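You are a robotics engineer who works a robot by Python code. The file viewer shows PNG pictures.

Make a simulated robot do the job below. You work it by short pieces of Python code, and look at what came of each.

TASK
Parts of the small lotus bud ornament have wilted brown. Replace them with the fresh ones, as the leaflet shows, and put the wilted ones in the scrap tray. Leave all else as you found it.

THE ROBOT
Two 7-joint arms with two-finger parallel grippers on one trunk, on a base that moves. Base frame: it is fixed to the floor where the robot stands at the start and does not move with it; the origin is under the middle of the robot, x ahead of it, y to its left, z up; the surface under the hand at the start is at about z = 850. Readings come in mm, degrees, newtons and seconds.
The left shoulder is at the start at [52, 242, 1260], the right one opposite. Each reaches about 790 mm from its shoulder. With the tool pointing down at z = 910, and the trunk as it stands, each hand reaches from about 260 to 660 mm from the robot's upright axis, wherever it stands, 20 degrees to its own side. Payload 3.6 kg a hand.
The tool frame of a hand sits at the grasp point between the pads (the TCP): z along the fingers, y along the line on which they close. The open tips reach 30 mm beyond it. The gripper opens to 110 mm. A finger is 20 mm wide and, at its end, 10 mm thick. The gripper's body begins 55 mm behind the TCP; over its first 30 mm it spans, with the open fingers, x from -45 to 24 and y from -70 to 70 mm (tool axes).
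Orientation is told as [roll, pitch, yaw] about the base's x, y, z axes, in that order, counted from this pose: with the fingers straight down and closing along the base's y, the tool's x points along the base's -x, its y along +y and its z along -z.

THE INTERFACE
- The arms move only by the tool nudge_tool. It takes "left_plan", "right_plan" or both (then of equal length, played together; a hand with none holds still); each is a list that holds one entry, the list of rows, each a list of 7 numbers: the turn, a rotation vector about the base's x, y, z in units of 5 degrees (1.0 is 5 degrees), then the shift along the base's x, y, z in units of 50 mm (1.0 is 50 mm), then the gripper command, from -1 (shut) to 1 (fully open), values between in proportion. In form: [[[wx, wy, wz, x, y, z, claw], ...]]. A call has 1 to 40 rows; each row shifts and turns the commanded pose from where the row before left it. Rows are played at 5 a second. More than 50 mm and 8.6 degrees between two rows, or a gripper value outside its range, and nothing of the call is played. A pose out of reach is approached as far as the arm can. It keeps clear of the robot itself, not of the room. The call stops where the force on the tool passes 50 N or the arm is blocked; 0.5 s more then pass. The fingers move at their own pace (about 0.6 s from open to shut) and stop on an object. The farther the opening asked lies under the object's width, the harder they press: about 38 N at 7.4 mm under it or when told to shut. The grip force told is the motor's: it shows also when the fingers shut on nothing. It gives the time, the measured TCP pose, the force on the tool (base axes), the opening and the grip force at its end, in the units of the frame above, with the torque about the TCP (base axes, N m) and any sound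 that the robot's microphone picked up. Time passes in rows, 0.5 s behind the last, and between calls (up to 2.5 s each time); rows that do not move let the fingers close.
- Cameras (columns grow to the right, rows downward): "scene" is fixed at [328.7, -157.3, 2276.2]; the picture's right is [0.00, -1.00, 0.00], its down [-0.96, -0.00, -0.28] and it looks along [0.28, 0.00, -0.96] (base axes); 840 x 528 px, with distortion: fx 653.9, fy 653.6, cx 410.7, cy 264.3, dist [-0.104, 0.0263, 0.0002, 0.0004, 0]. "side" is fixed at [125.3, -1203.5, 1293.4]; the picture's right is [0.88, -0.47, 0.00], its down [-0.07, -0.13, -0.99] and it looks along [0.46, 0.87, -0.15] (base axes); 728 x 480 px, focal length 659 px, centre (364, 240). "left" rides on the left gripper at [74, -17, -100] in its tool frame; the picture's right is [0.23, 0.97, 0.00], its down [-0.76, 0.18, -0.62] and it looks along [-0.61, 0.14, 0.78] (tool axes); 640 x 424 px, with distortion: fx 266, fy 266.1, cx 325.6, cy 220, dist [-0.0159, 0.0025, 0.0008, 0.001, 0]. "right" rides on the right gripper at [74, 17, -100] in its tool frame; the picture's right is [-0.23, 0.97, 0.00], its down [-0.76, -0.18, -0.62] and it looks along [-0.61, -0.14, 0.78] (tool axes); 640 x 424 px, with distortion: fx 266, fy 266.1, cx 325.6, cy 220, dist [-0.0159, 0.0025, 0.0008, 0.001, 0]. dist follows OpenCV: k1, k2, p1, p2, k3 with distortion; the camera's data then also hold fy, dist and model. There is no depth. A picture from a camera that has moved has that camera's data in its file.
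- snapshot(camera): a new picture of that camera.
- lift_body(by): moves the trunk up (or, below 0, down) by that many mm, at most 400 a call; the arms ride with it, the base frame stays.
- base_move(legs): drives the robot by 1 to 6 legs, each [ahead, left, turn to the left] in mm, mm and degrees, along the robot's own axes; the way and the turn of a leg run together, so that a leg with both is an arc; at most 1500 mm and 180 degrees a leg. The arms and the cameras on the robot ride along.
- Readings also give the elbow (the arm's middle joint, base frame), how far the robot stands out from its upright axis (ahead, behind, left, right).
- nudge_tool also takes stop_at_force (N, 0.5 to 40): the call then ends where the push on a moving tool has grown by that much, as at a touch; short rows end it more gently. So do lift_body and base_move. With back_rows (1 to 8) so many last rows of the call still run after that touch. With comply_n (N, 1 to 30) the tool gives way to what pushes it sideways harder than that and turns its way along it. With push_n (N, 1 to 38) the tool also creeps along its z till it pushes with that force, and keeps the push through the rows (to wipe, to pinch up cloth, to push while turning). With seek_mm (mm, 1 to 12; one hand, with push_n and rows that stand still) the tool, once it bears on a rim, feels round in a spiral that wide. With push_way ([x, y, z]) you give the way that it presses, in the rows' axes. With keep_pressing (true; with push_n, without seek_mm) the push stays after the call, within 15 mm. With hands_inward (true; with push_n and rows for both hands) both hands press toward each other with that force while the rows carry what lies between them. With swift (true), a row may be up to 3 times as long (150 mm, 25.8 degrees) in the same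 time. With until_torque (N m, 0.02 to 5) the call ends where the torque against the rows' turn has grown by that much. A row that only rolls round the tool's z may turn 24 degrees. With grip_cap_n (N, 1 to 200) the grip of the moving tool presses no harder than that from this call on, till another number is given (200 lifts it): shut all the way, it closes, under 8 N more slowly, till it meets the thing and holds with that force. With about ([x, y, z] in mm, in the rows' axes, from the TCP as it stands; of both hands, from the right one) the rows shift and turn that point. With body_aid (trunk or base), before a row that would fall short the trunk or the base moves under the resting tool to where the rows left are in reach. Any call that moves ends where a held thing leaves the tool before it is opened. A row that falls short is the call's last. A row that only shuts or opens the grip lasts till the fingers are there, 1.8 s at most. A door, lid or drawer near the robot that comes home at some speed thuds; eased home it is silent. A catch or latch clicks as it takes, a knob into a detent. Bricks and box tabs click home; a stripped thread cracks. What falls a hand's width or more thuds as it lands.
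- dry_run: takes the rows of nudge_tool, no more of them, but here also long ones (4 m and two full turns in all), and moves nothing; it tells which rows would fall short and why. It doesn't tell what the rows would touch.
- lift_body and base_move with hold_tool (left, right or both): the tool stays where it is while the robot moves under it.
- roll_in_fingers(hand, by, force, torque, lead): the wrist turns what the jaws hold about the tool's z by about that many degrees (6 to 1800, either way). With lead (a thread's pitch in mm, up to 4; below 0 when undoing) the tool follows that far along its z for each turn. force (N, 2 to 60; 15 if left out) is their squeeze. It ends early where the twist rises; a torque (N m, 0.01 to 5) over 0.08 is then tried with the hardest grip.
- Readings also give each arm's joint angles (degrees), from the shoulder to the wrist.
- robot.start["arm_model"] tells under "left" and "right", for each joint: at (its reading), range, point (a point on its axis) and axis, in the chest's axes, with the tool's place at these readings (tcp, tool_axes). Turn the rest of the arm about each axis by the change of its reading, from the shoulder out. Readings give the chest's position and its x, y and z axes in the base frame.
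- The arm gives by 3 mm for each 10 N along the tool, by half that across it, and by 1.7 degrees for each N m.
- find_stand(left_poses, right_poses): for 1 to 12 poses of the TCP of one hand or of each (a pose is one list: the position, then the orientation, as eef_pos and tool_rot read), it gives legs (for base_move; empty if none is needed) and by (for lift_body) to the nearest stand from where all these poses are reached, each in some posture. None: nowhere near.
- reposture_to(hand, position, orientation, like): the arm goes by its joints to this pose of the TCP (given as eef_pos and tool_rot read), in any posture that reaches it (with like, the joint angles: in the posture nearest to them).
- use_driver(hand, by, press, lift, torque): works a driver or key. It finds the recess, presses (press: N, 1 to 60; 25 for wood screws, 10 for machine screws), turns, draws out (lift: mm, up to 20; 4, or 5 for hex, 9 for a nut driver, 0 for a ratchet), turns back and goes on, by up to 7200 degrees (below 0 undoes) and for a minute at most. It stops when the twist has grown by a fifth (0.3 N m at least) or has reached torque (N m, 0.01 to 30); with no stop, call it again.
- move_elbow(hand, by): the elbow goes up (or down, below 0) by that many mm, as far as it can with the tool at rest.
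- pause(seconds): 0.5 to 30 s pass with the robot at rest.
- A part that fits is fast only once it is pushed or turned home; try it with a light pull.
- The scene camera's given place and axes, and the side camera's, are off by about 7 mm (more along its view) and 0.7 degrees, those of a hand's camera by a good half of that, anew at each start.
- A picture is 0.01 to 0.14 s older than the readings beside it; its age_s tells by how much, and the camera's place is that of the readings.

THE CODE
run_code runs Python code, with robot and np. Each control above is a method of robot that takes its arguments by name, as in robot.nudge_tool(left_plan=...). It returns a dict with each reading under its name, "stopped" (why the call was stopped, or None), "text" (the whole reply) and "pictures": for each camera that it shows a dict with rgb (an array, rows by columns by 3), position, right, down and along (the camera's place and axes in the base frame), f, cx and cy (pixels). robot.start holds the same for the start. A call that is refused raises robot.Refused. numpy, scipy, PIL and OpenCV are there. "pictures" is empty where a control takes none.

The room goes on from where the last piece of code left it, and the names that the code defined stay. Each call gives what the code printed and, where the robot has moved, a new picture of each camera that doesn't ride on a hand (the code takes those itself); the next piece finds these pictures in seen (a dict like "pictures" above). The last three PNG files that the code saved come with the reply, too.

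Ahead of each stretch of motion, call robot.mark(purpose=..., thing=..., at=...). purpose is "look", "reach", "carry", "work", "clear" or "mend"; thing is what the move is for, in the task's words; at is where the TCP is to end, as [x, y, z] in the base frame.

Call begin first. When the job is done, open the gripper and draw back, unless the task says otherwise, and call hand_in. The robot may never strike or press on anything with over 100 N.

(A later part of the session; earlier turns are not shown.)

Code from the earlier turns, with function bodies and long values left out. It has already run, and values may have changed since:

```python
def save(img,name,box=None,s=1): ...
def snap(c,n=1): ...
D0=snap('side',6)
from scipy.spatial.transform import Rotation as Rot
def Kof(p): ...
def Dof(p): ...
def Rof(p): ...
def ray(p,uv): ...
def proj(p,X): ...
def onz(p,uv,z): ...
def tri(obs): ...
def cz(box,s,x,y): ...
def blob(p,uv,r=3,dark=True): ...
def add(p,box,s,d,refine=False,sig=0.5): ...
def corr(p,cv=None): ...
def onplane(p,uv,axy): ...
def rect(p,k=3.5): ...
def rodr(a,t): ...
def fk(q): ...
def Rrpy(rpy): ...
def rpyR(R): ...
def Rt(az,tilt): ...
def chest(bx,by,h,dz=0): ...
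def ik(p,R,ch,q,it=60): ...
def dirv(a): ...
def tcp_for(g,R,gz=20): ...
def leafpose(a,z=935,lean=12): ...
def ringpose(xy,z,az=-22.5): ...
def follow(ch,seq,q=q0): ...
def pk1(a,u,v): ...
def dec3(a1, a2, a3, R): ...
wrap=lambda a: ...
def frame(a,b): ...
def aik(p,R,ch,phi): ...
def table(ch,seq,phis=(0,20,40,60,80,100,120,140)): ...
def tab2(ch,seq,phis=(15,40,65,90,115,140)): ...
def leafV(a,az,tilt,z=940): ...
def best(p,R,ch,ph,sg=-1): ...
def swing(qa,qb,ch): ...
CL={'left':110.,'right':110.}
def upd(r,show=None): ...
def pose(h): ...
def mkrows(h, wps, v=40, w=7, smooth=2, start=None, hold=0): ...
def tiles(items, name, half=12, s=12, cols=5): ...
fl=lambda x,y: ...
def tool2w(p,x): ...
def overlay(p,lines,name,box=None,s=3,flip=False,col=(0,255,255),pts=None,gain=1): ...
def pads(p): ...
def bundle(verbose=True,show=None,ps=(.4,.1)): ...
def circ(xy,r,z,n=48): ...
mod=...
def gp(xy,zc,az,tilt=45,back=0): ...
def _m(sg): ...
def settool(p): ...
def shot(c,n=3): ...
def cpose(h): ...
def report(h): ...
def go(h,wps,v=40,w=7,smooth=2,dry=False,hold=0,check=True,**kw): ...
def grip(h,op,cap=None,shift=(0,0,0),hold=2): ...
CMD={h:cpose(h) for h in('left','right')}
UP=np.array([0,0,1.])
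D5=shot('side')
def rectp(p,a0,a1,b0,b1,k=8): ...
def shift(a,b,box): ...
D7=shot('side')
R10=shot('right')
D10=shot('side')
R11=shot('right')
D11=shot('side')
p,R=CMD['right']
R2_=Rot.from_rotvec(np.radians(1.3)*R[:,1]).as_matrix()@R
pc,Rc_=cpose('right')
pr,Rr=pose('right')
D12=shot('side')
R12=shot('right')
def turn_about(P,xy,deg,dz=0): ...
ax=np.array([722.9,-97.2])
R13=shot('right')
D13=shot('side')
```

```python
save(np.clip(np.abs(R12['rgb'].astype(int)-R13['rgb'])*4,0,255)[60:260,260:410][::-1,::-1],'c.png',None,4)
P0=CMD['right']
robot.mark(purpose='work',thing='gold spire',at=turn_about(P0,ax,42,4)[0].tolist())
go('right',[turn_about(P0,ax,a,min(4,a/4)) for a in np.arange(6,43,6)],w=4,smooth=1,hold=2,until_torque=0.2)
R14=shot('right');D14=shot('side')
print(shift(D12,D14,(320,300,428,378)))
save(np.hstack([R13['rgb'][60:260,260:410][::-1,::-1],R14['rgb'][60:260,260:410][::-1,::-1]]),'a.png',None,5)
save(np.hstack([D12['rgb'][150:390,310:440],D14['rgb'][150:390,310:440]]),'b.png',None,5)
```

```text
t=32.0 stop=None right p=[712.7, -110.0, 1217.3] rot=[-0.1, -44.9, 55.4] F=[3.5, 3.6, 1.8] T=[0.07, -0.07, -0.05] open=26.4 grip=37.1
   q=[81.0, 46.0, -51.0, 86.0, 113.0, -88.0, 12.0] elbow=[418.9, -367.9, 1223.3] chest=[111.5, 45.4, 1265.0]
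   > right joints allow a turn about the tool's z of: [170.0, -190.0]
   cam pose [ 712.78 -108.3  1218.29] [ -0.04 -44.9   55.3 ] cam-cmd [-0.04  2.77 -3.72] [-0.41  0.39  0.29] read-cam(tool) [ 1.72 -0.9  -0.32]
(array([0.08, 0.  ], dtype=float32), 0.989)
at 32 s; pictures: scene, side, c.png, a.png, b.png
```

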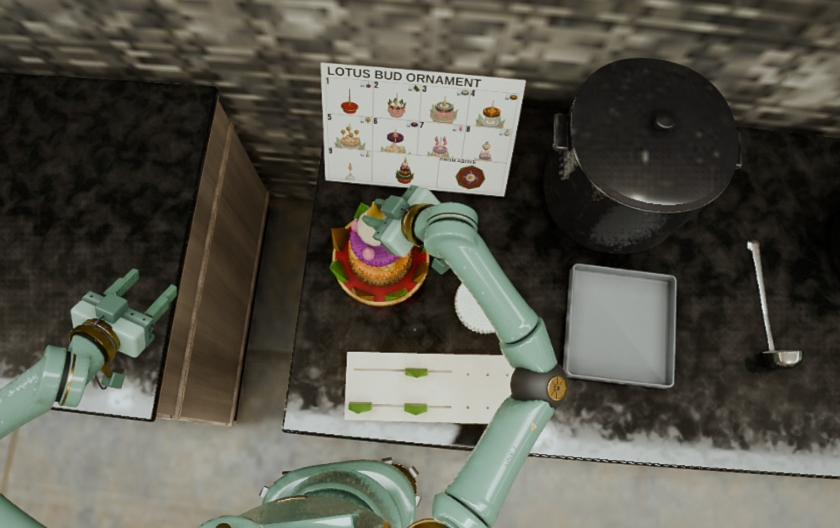

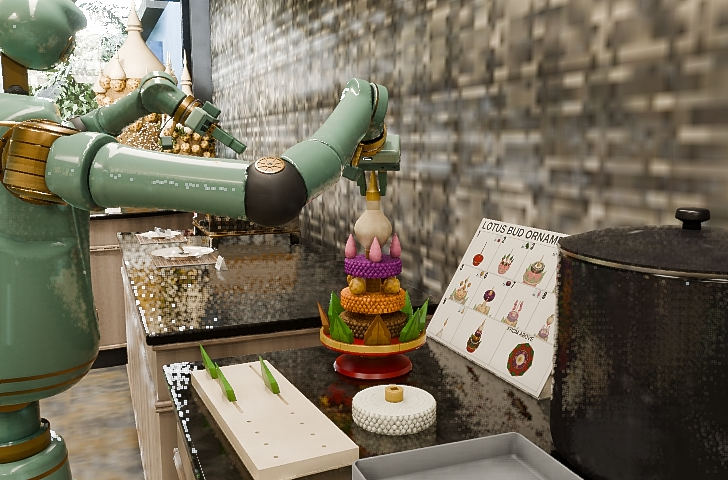

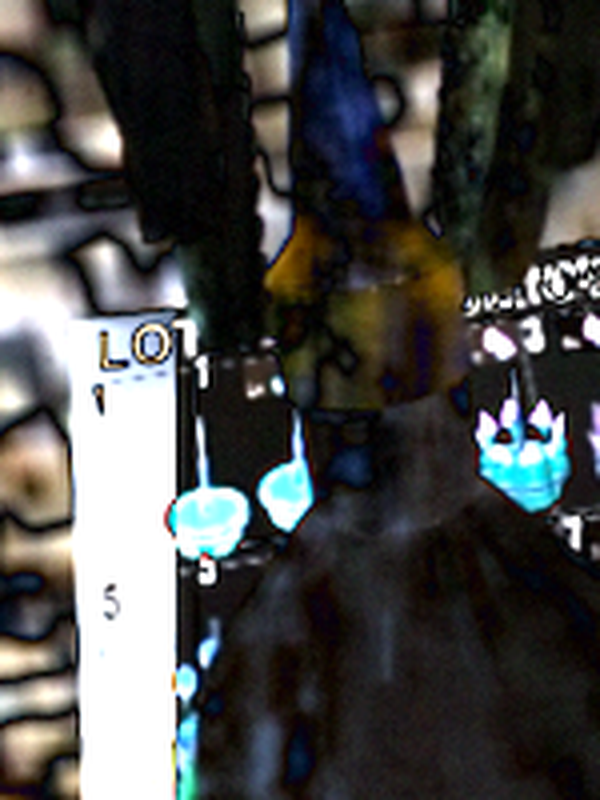

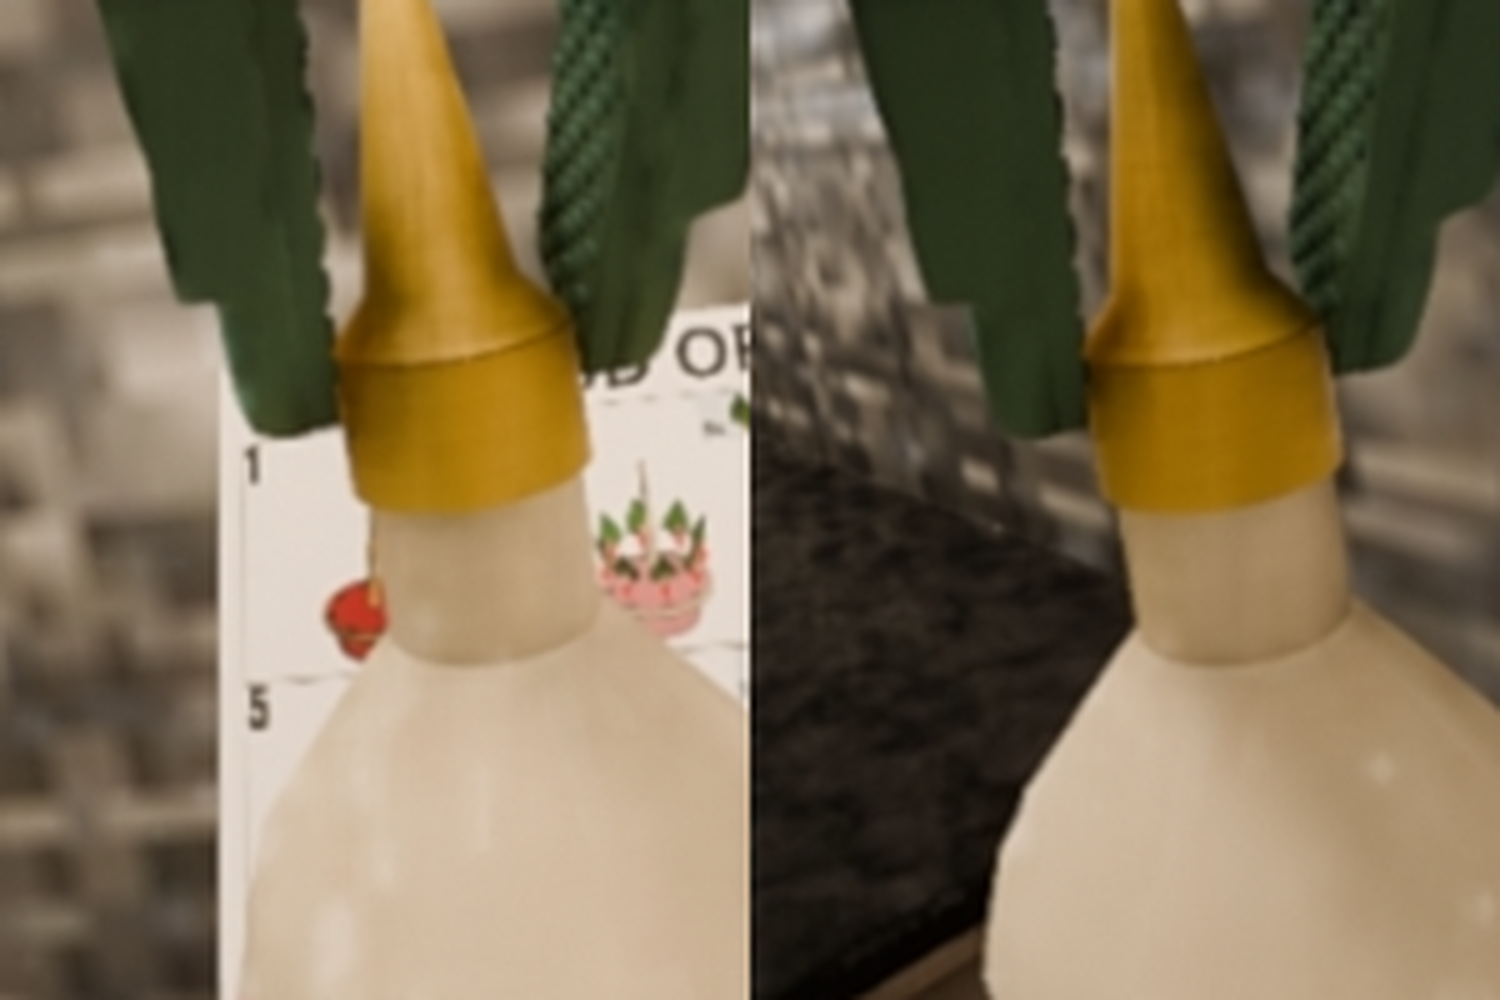

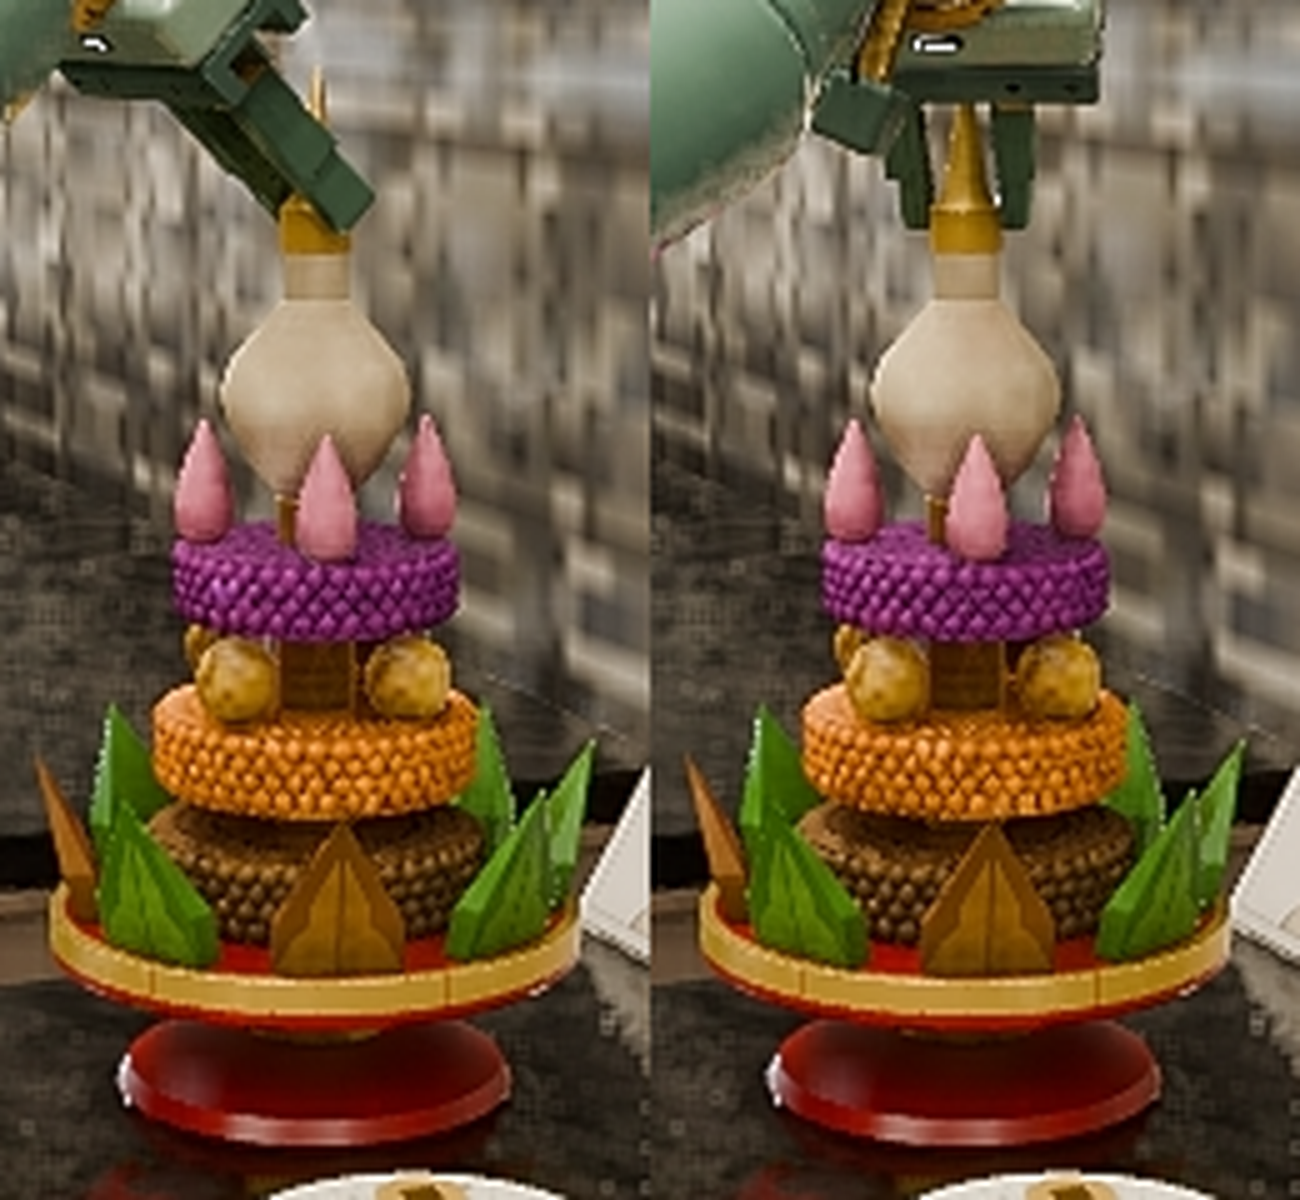

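```python
R14b=shot('right',10)
for p in (R11,R12,R13,R14b):
    g=p['rgb'].astype(float)
    # columns through the neck: position of the neck/shoulder line and of the collar's lower edge
    out=[]
    for u in (308,313,318):
        col=g[118:136,u-1:u+2].mean((1,2)); d=-np.diff(col); i=d.argmax(); w=np.clip(d[i-2:i+3],0,None); out.append(118+0.5+(w*np.arange(i-2,i+3)).sum()/w.sum())
    for u in (315,320,325):
        col=g[150:168,u-1:u+2,2].mean(1); d=-np.diff(col); i=d.argmax(); w=np.clip(d[i-2:i+3],0,None); out.append(150+0.5+(w*np.arange(i-2,i+3)).sum()/w.sum())
    print(np.round(out,2))
D14b=shot('side',10)
for p in (D0,D12,D14b):
    col=p['rgb'][194:208,369:373,2].astype(float).mean(1); d=np.diff(col); i=d.argmax(); w=np.clip(d[i-1:i+2],0,None); print(194.5+(w*np.arange(i-1,i+2)).sum()/w.sum())
save(np.hstack([R12['rgb'][110:200,280:360][::-1,::-1],R14b['rgb'][110:200,280:360][::-1,::-1]]),'a.png',None,9)
```

```text
[126.64 126.11 126.03 157.3  156.8  156.72]
[126.56 126.01 125.95 157.38 156.88 156.81]
[126.89 126.15 126.05 157.27 156.62 156.73]
[126.74 126.12 125.95 157.46 156.8  156.66]
200.390625
200.35100286532952
200.24202898550723
at 32 s; pictures: a.png
```

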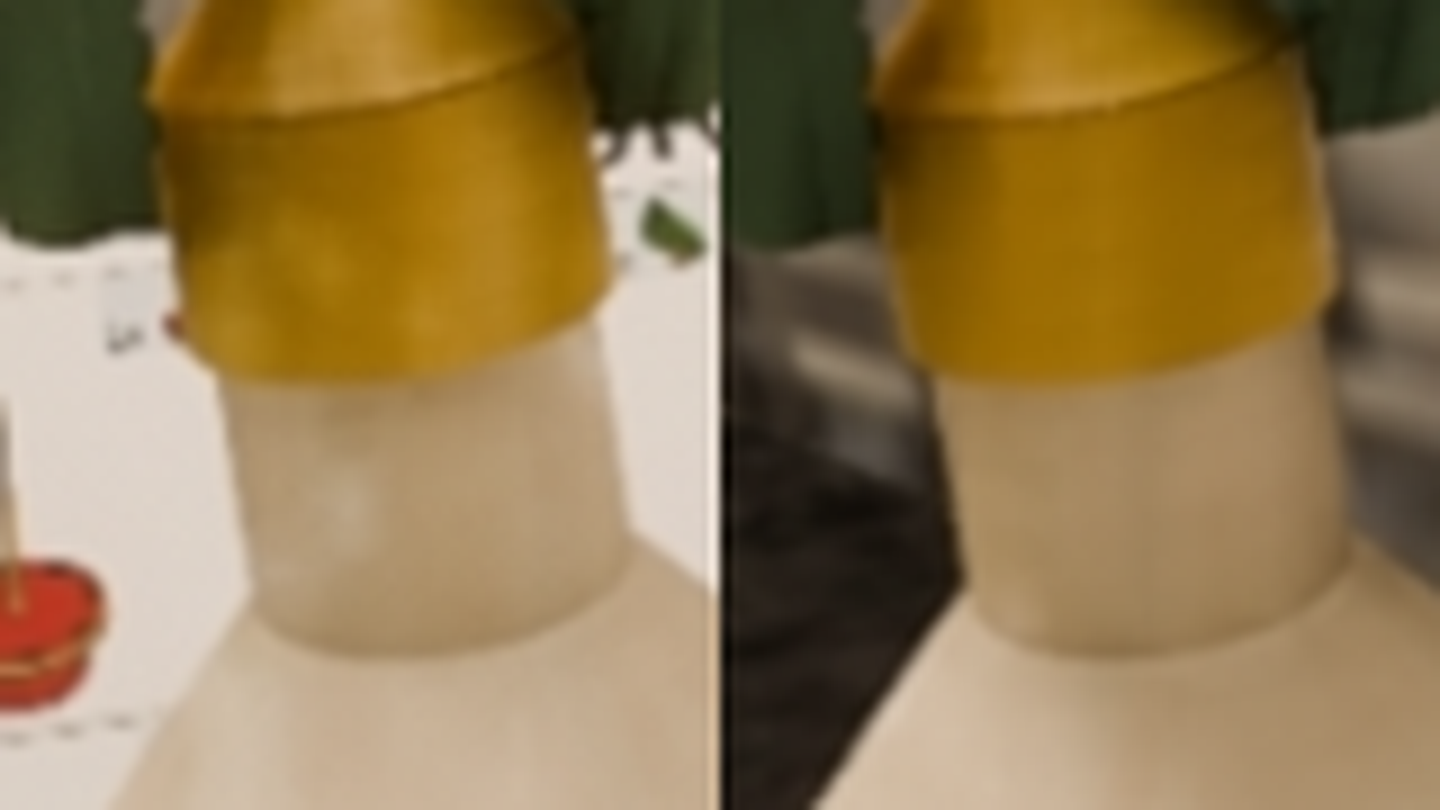

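```python
P0=(CMD['right'][0]+[0.6,0.7,0],CMD['right'][1]); cen=(P0[0]+15.5*dirv(55))[:2]
robot.mark(purpose='work',thing='gold spire',at=turn_about(P0,cen,42,4.5)[0].tolist())
go('right',[turn_about(P0,cen,a,min(4.5,a/2)) for a in np.arange(6,43,6)],w=4,smooth=1,hold=2,until_torque=0.2)
R15=shot('right');D15=shot('side')
print(shift(D12,D15,(320,300,428,378)))
save(np.hstack([R14['rgb'][60:260,260:410][::-1,::-1],R15['rgb'][60:260,260:410][::-1,::-1]]),'a.png',None,5)
save(np.hstack([D12['rgb'][150:390,310:440],D15['rgb'][150:390,310:440]]),'b.png',None,5)
```

```text
t=35.1 stop=None right p=[723.5, -111.7, 1219.1] rot=[0.1, -44.5, 97.1] F=[-1.9, 1.0, -11.3] T=[-0.2, 0.03, -0.03] open=26.4 grip=36.6
   q=[92.0, 28.0, -49.0, 39.0, 147.0, -127.0, -26.0] elbow=[464.5, -278.4, 1265.9] chest=[111.0, 45.0, 1264.9]
   > right joints allow a turn about the tool's z of: [210.0, -170.0]
   cam pose [ 722.5  -110.39 1219.82] [  0.31 -44.44  97.01] cam-cmd [-1.7   2.67 -6.69] [-1.05  0.2   0.25] read-cam(tool) [ 1.51 -0.83 -0.49]
(array([ 0.09, -0.02], dtype=float32), 0.987)
at 35 s; pictures: scene, side, a.png, b.png
```

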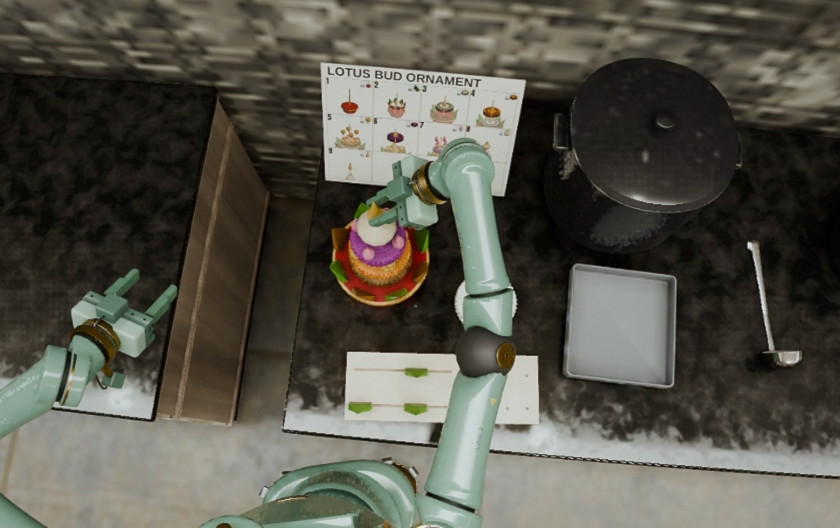

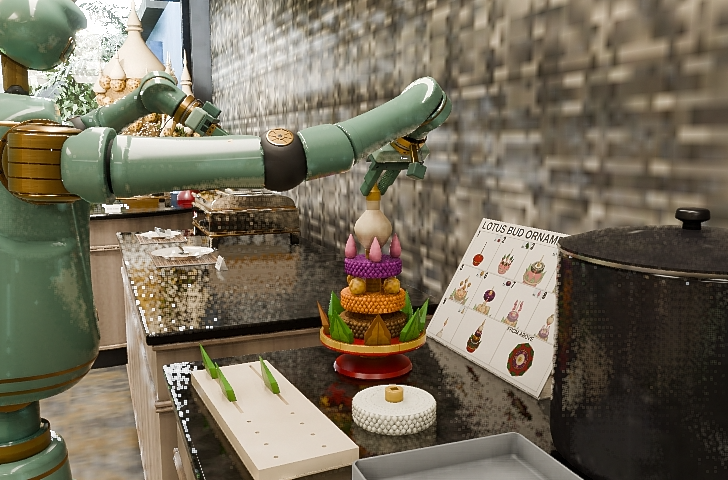

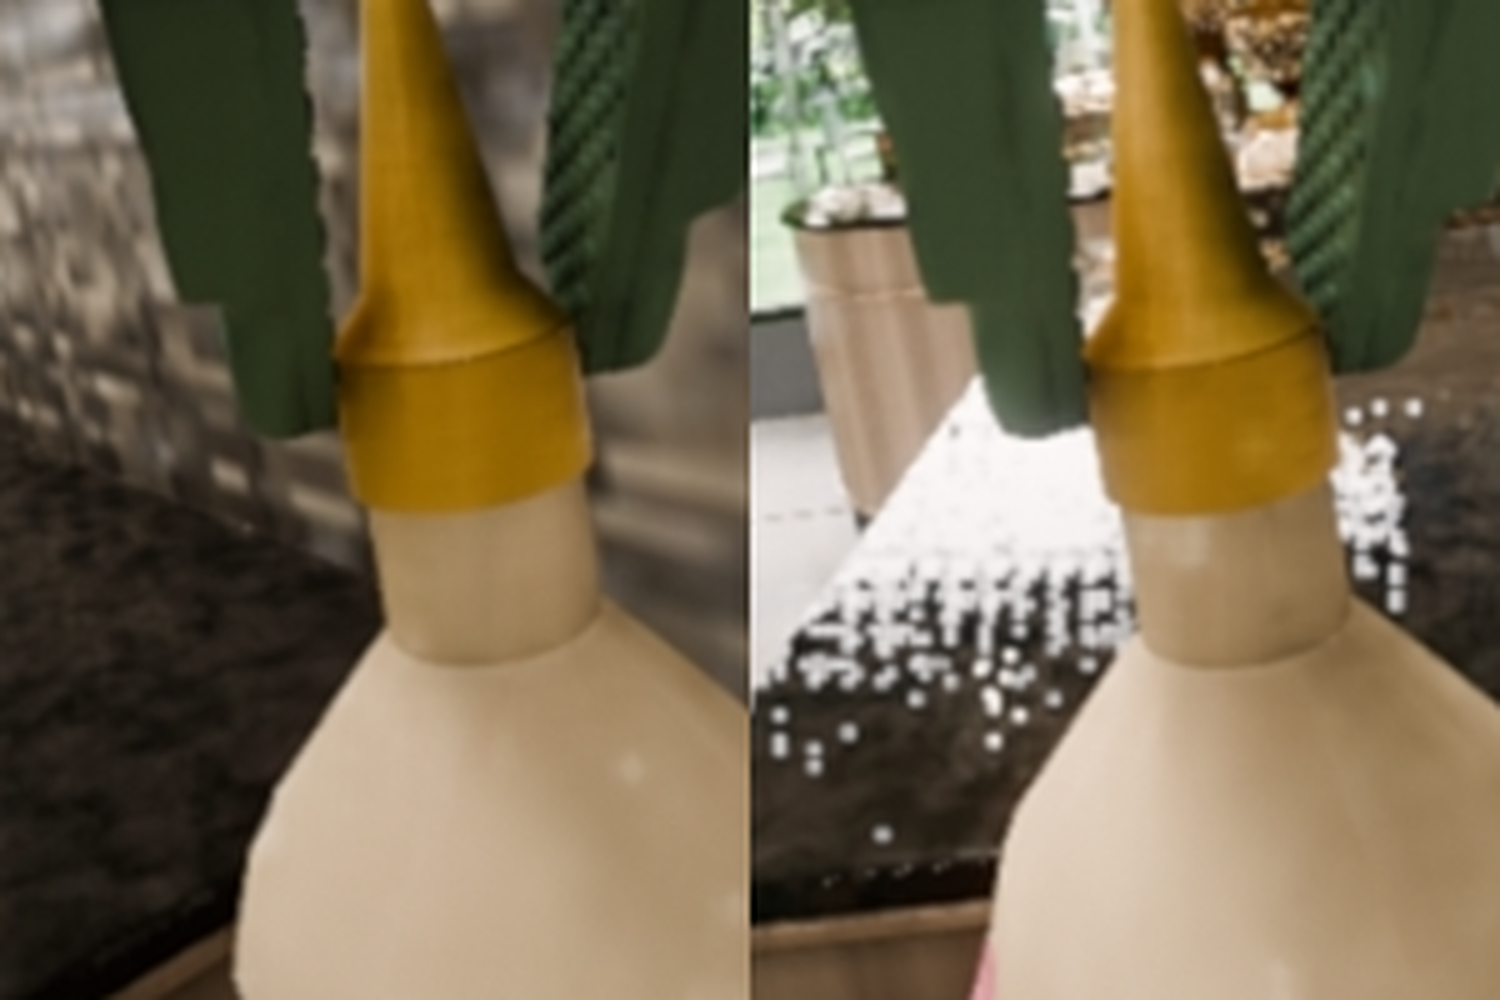

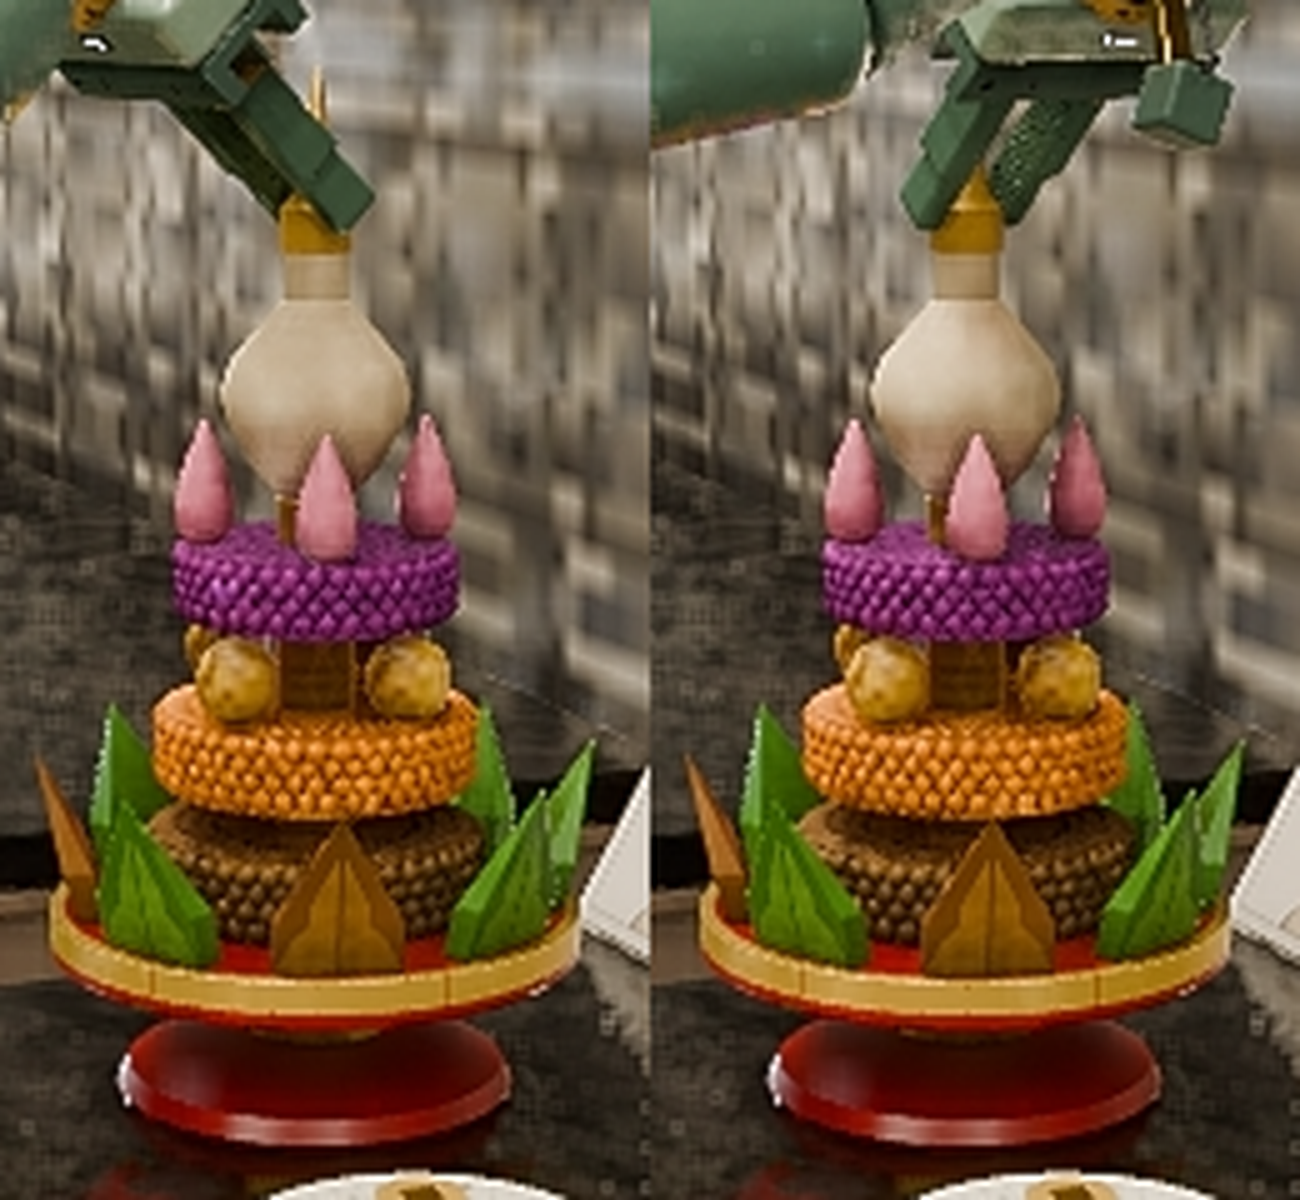

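```python
R15b=shot('right',10)
from scipy.ndimage import map_coordinates, gaussian_filter1d
def prof(p,u0,u1,v0,v1,ch):
    g=p['rgb'].astype(float); g=g.mean(2) if ch is None else g[...,ch]
    out=[]
    for u in range(u0,u1):
        vs=np.arange(v0,v1,0.05); c=map_coordinates(g,[vs,np.full_like(vs,u)],order=3); d=gaussian_filter1d(c,14,order=1); out.append(vs[d.argmin()])
    return np.array(out)
ref=None
for p in (R11,R12,R13,R14b,R15b):
    a=prof(p,306,324,121,133,None); b=prof(p,312,330,152,162,2)
    if ref is None: ref=(a,b)
    print(np.median(a-ref[0]).round(2),np.median(b-ref[1]).round(2))
D15b=shot('side',10)
for p in (D0,D5,D12,D14b,D15b):
    col=p['rgb'][194:208,369:373,2].astype(float).mean(1); d=np.diff(col); i=d.argmax(); w=np.clip(d[i-1:i+2],0,None); print(194.5+(w*np.arange(i-1,i+2)).sum()/w.sum(),col[4:10].round())
save(np.hstack([R12['rgb'][110:200,280:360][::-1,::-1],R15b['rgb'][110:200,280:360][::-1,::-1]]),'a.png',None,9)
L6=shot('left',8)
save(L6['rgb'][::-1,::-1],'b.png',(440,230,640,424),6)
```

```text
0.0 0.0
-0.1 0.1
0.0 0.03
-0.1 0.1
-0.55 -0.5
200.390625 [ 54.  53.  68. 126. 133. 133.]
200.3680981595092 [ 28.  32.  50. 105. 113. 114.]
200.35100286532952 [  4.  14.  34.  95. 101. 103.]
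200.24202898550723 [ 14.  23.  50. 104. 109. 109.]
200.23413897280966 [  2.   9.  33.  89.  92. 100.]
at 35 s; pictures: a.png, b.png
```

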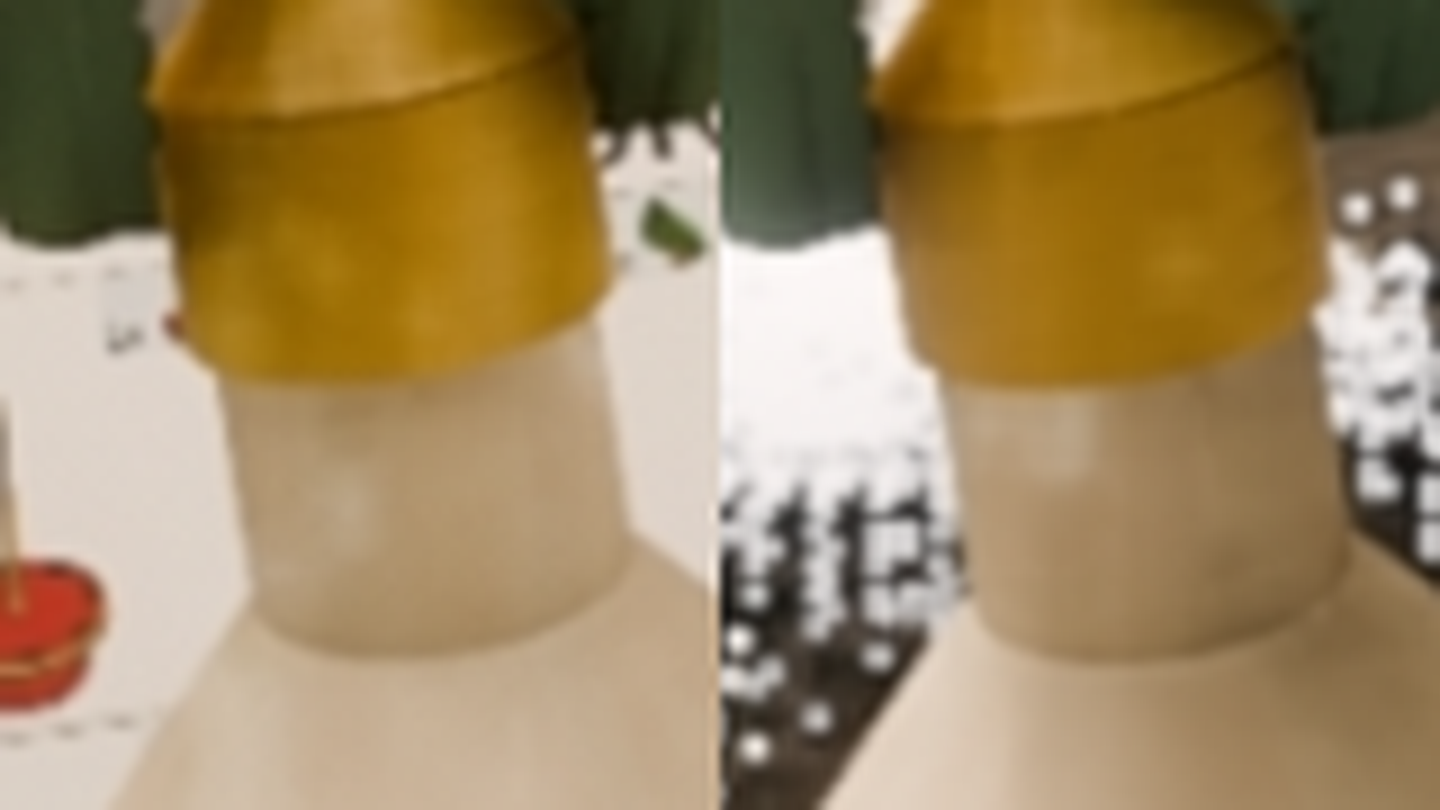

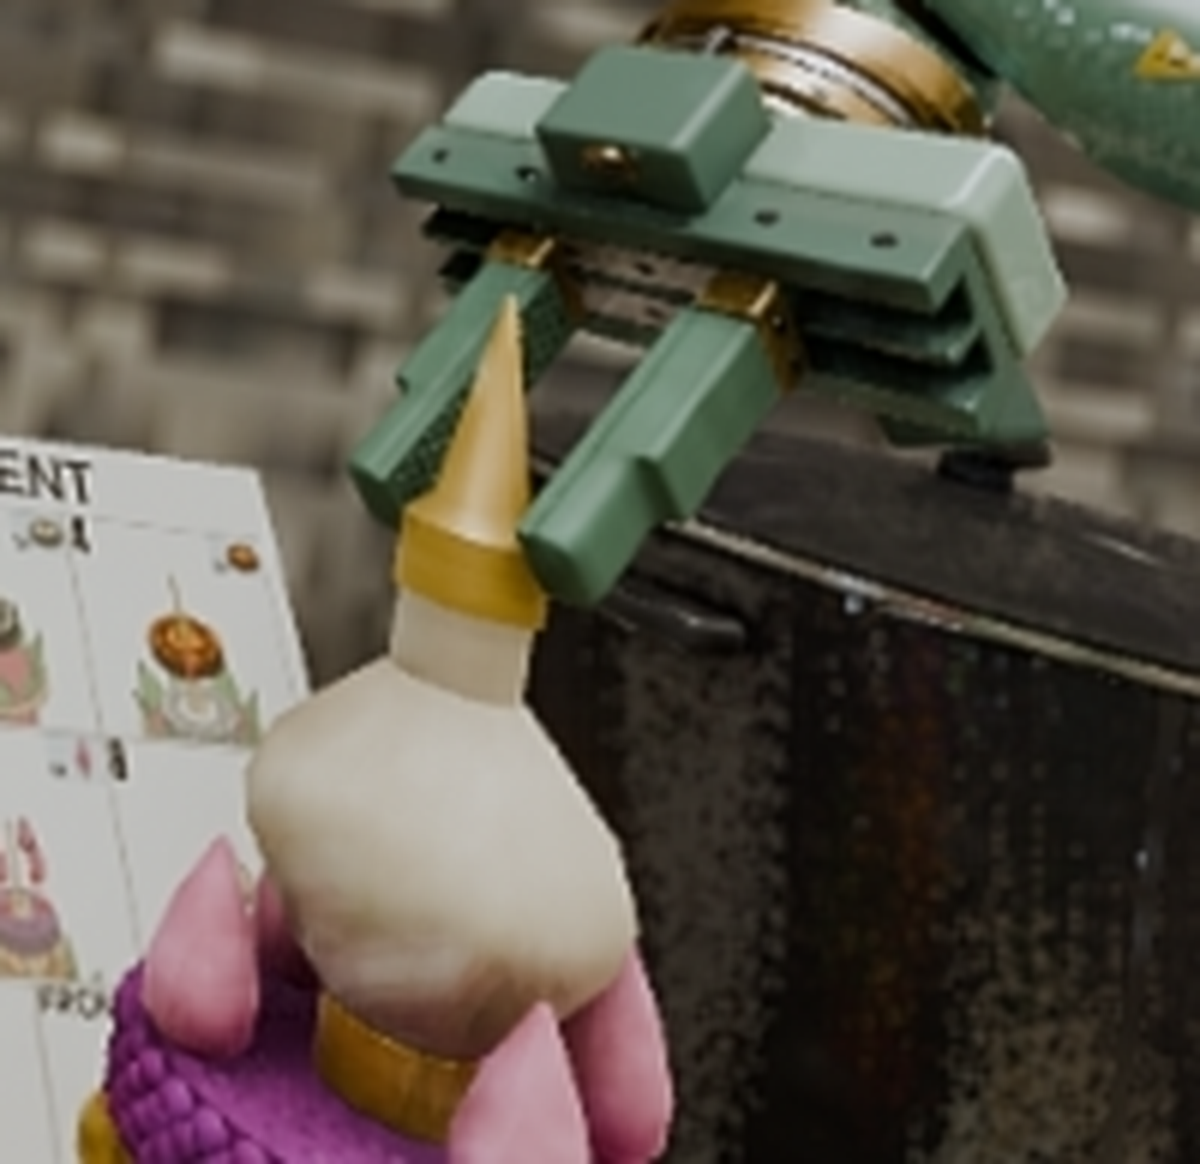

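```python
p,R=CMD['right']
robot.mark(purpose='mend',thing='gold spire',at=gp(ax,1167.5,-5,back=-14)[0].tolist())
ax=np.array([722.6,-97.2])
# ease the pull, then open
go('right',[(p+[0,1.8,-5.5],R)],v=6,smooth=0)
CL['right']=42
pc,Rc_=cpose('right'); pr,Rr=pose('right'); CMD['right']=((pc+pr)/2,Rc_)
p,R=CMD['right']
wp=[(p+[0,0,0.2],R,42,0.1)]
for f in np.linspace(0.2,1,5):
    g=gp(ax,1190+(1167.5-1190)*f,97-102*f,back=-14*f); wp.append((g[0],g[1],42))
go('right',wp,w=8,smooth=2)
R16=shot('right');D16=shot('side'); Ls=[circ(ax,r,z) for r,z in mod[:3]]
overlay(R16,Ls,'a.png',(250,110,420,280),6,flip=True)
overlay(D16,Ls,'b.png',(300,120,420,260),7)
```

```text
t=35.5 stop=None right p=[723.5, -111.8, 1219.0] rot=[0.0, -44.8, 97.2] F=[0.3, -2.2, 2.6] T=[-0.08, 0.11, 0.07] open=26.4 grip=37.0
   q=[92.0, 28.0, -49.0, 38.0, 147.0, -127.0, -27.0] elbow=[464.9, -275.3, 1264.9] chest=[109.2, 44.1, 1265.9]
   > right joints allow a turn about the tool's z of: [210.0, -170.0]
   cam pose [ 722.46 -111.96 1219.  ] [  0.03 -44.82  97.12] cam-cmd [-1.75 -0.7  -2.01] [-0.65  0.05  0.16] read-cam(tool) [-0.02 -1.05  0.02]
t=39.9 stop=None right p=[723.3, -95.3, 1191.4] rot=[0.0, -45.0, -5.0] F=[-0.5, -0.3, 0.1] T=[0.0, 0.04, 0.04] open=42.8 grip=0.1
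   q=[87.0, 37.0, -68.0, 97.0, 79.0, -109.0, 99.0] elbow=[450.2, -320.8, 1241.4] chest=[109.9, 44.6, 1265.7]
   > right joints allow a turn about the tool's z of: [70.0, -270.0]
   cam pose [ 723.49  -96.22 1192.58] [ -0.01 -44.99  -5.12] cam-cmd [ 1.31  0.95 -2.21] [-0.01  0.01 -0.13] read-cam(tool) [1.03 0.89 0.64]
at 40 s; pictures: scene, side, a.png, b.png
```

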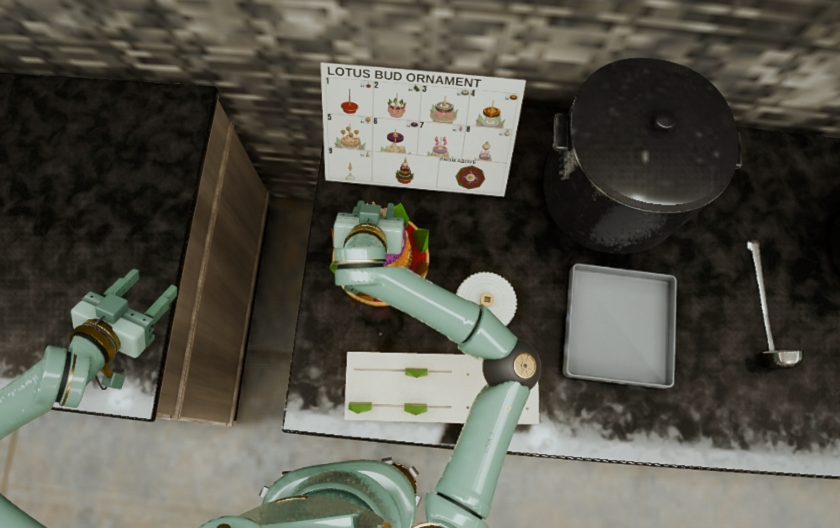

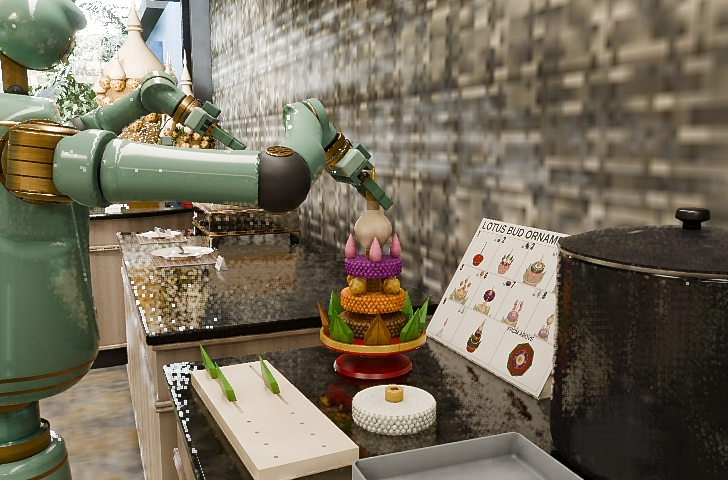

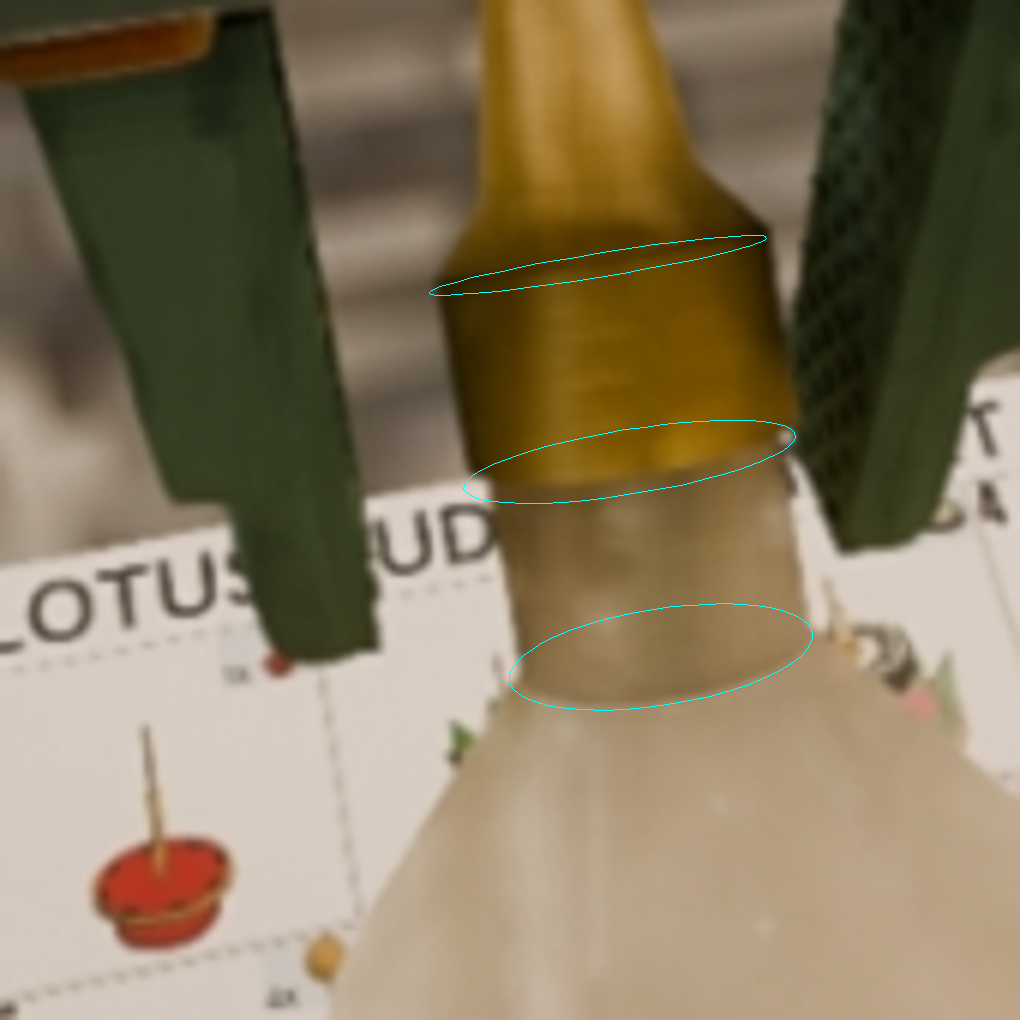

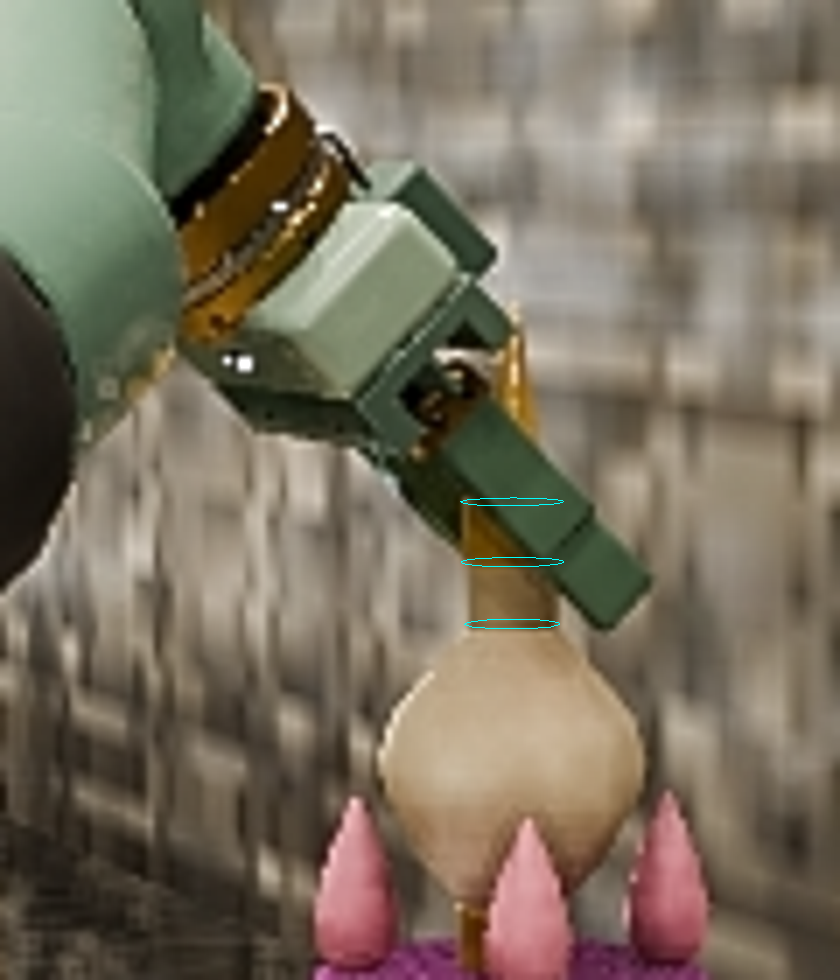

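```python
grip('right',0,200,shift=(0,-1.5,0.8))
R17=shot('right');D17=shot('side')
p,R=CMD['right']; SP0=(p.copy(),R.copy())
robot.mark(purpose='work',thing='gold spire',at=(p+16*UP).tolist())
R2_=Rot.from_rotvec(np.radians(1.6)*-R[:,1]).as_matrix()@R
go('right',[(p+16*UP-4.2*dirv(-5),R2_)],v=2.3,smooth=0,hold=2)
R18=shot('right');D18=shot('side')
print(shift(D17,D18,(320,300,428,378)))
save(np.hstack([R17['rgb'][60:280,260:410][::-1,::-1],R18['rgb'][60:280,260:410][::-1,::-1]]),'a.png',None,5)
save(np.hstack([D17['rgb'][150:390,310:440],D18['rgb'][150:390,310:440]]),'b.png',None,5)
```

```text
t=40.9 stop=None right p=[723.5, -98.1, 1193.4] rot=[0.0, -44.9, -5.1] F=[-0.3, -0.5, -0.4] T=[0.05, -0.04, 0.04] open=27.0 grip=38.0
   q=[87.0, 37.0, -68.0, 96.0, 79.0, -109.0, 98.0] elbow=[449.0, -325.6, 1238.7] chest=[110.1, 44.4, 1265.7]
   > right joints allow a turn about the tool's z of: [70.0, -270.0]
   cam pose [ 723.35  -96.91 1192.78] [ -0.02 -44.85  -5.11] cam-cmd [ 1.17  1.75 -2.82] [-0.    0.15 -0.12] read-cam(tool) [-0.62 -1.17 -0.26]
t=43.0 stop=None right p=[723.8, -99.3, 1203.0] rot=[0.0, -46.2, -5.1] F=[1.2, -0.4, -22.7] T=[-0.01, -0.11, 0.04] open=27.1 grip=37.4
   q=[88.0, 38.0, -67.0, 98.0, 79.0, -110.0, 99.0] elbow=[446.2, -323.5, 1242.3] chest=[113.4, 43.5, 1265.2]
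   > right joints allow a turn about the tool's z of: [70.0, -270.0]
   cam pose [ 724.06  -98.16 1203.26] [ -0.07 -46.13  -5.03] cam-cmd [ 6.07  0.13 -8.34] [-0.01  0.47 -0.08] read-cam(tool) [ 0.3  -1.16  0.07]
(array([0.32, 0.11], dtype=float32), 0.971)
at 43 s; pictures: scene, side, a.png, b.png
```

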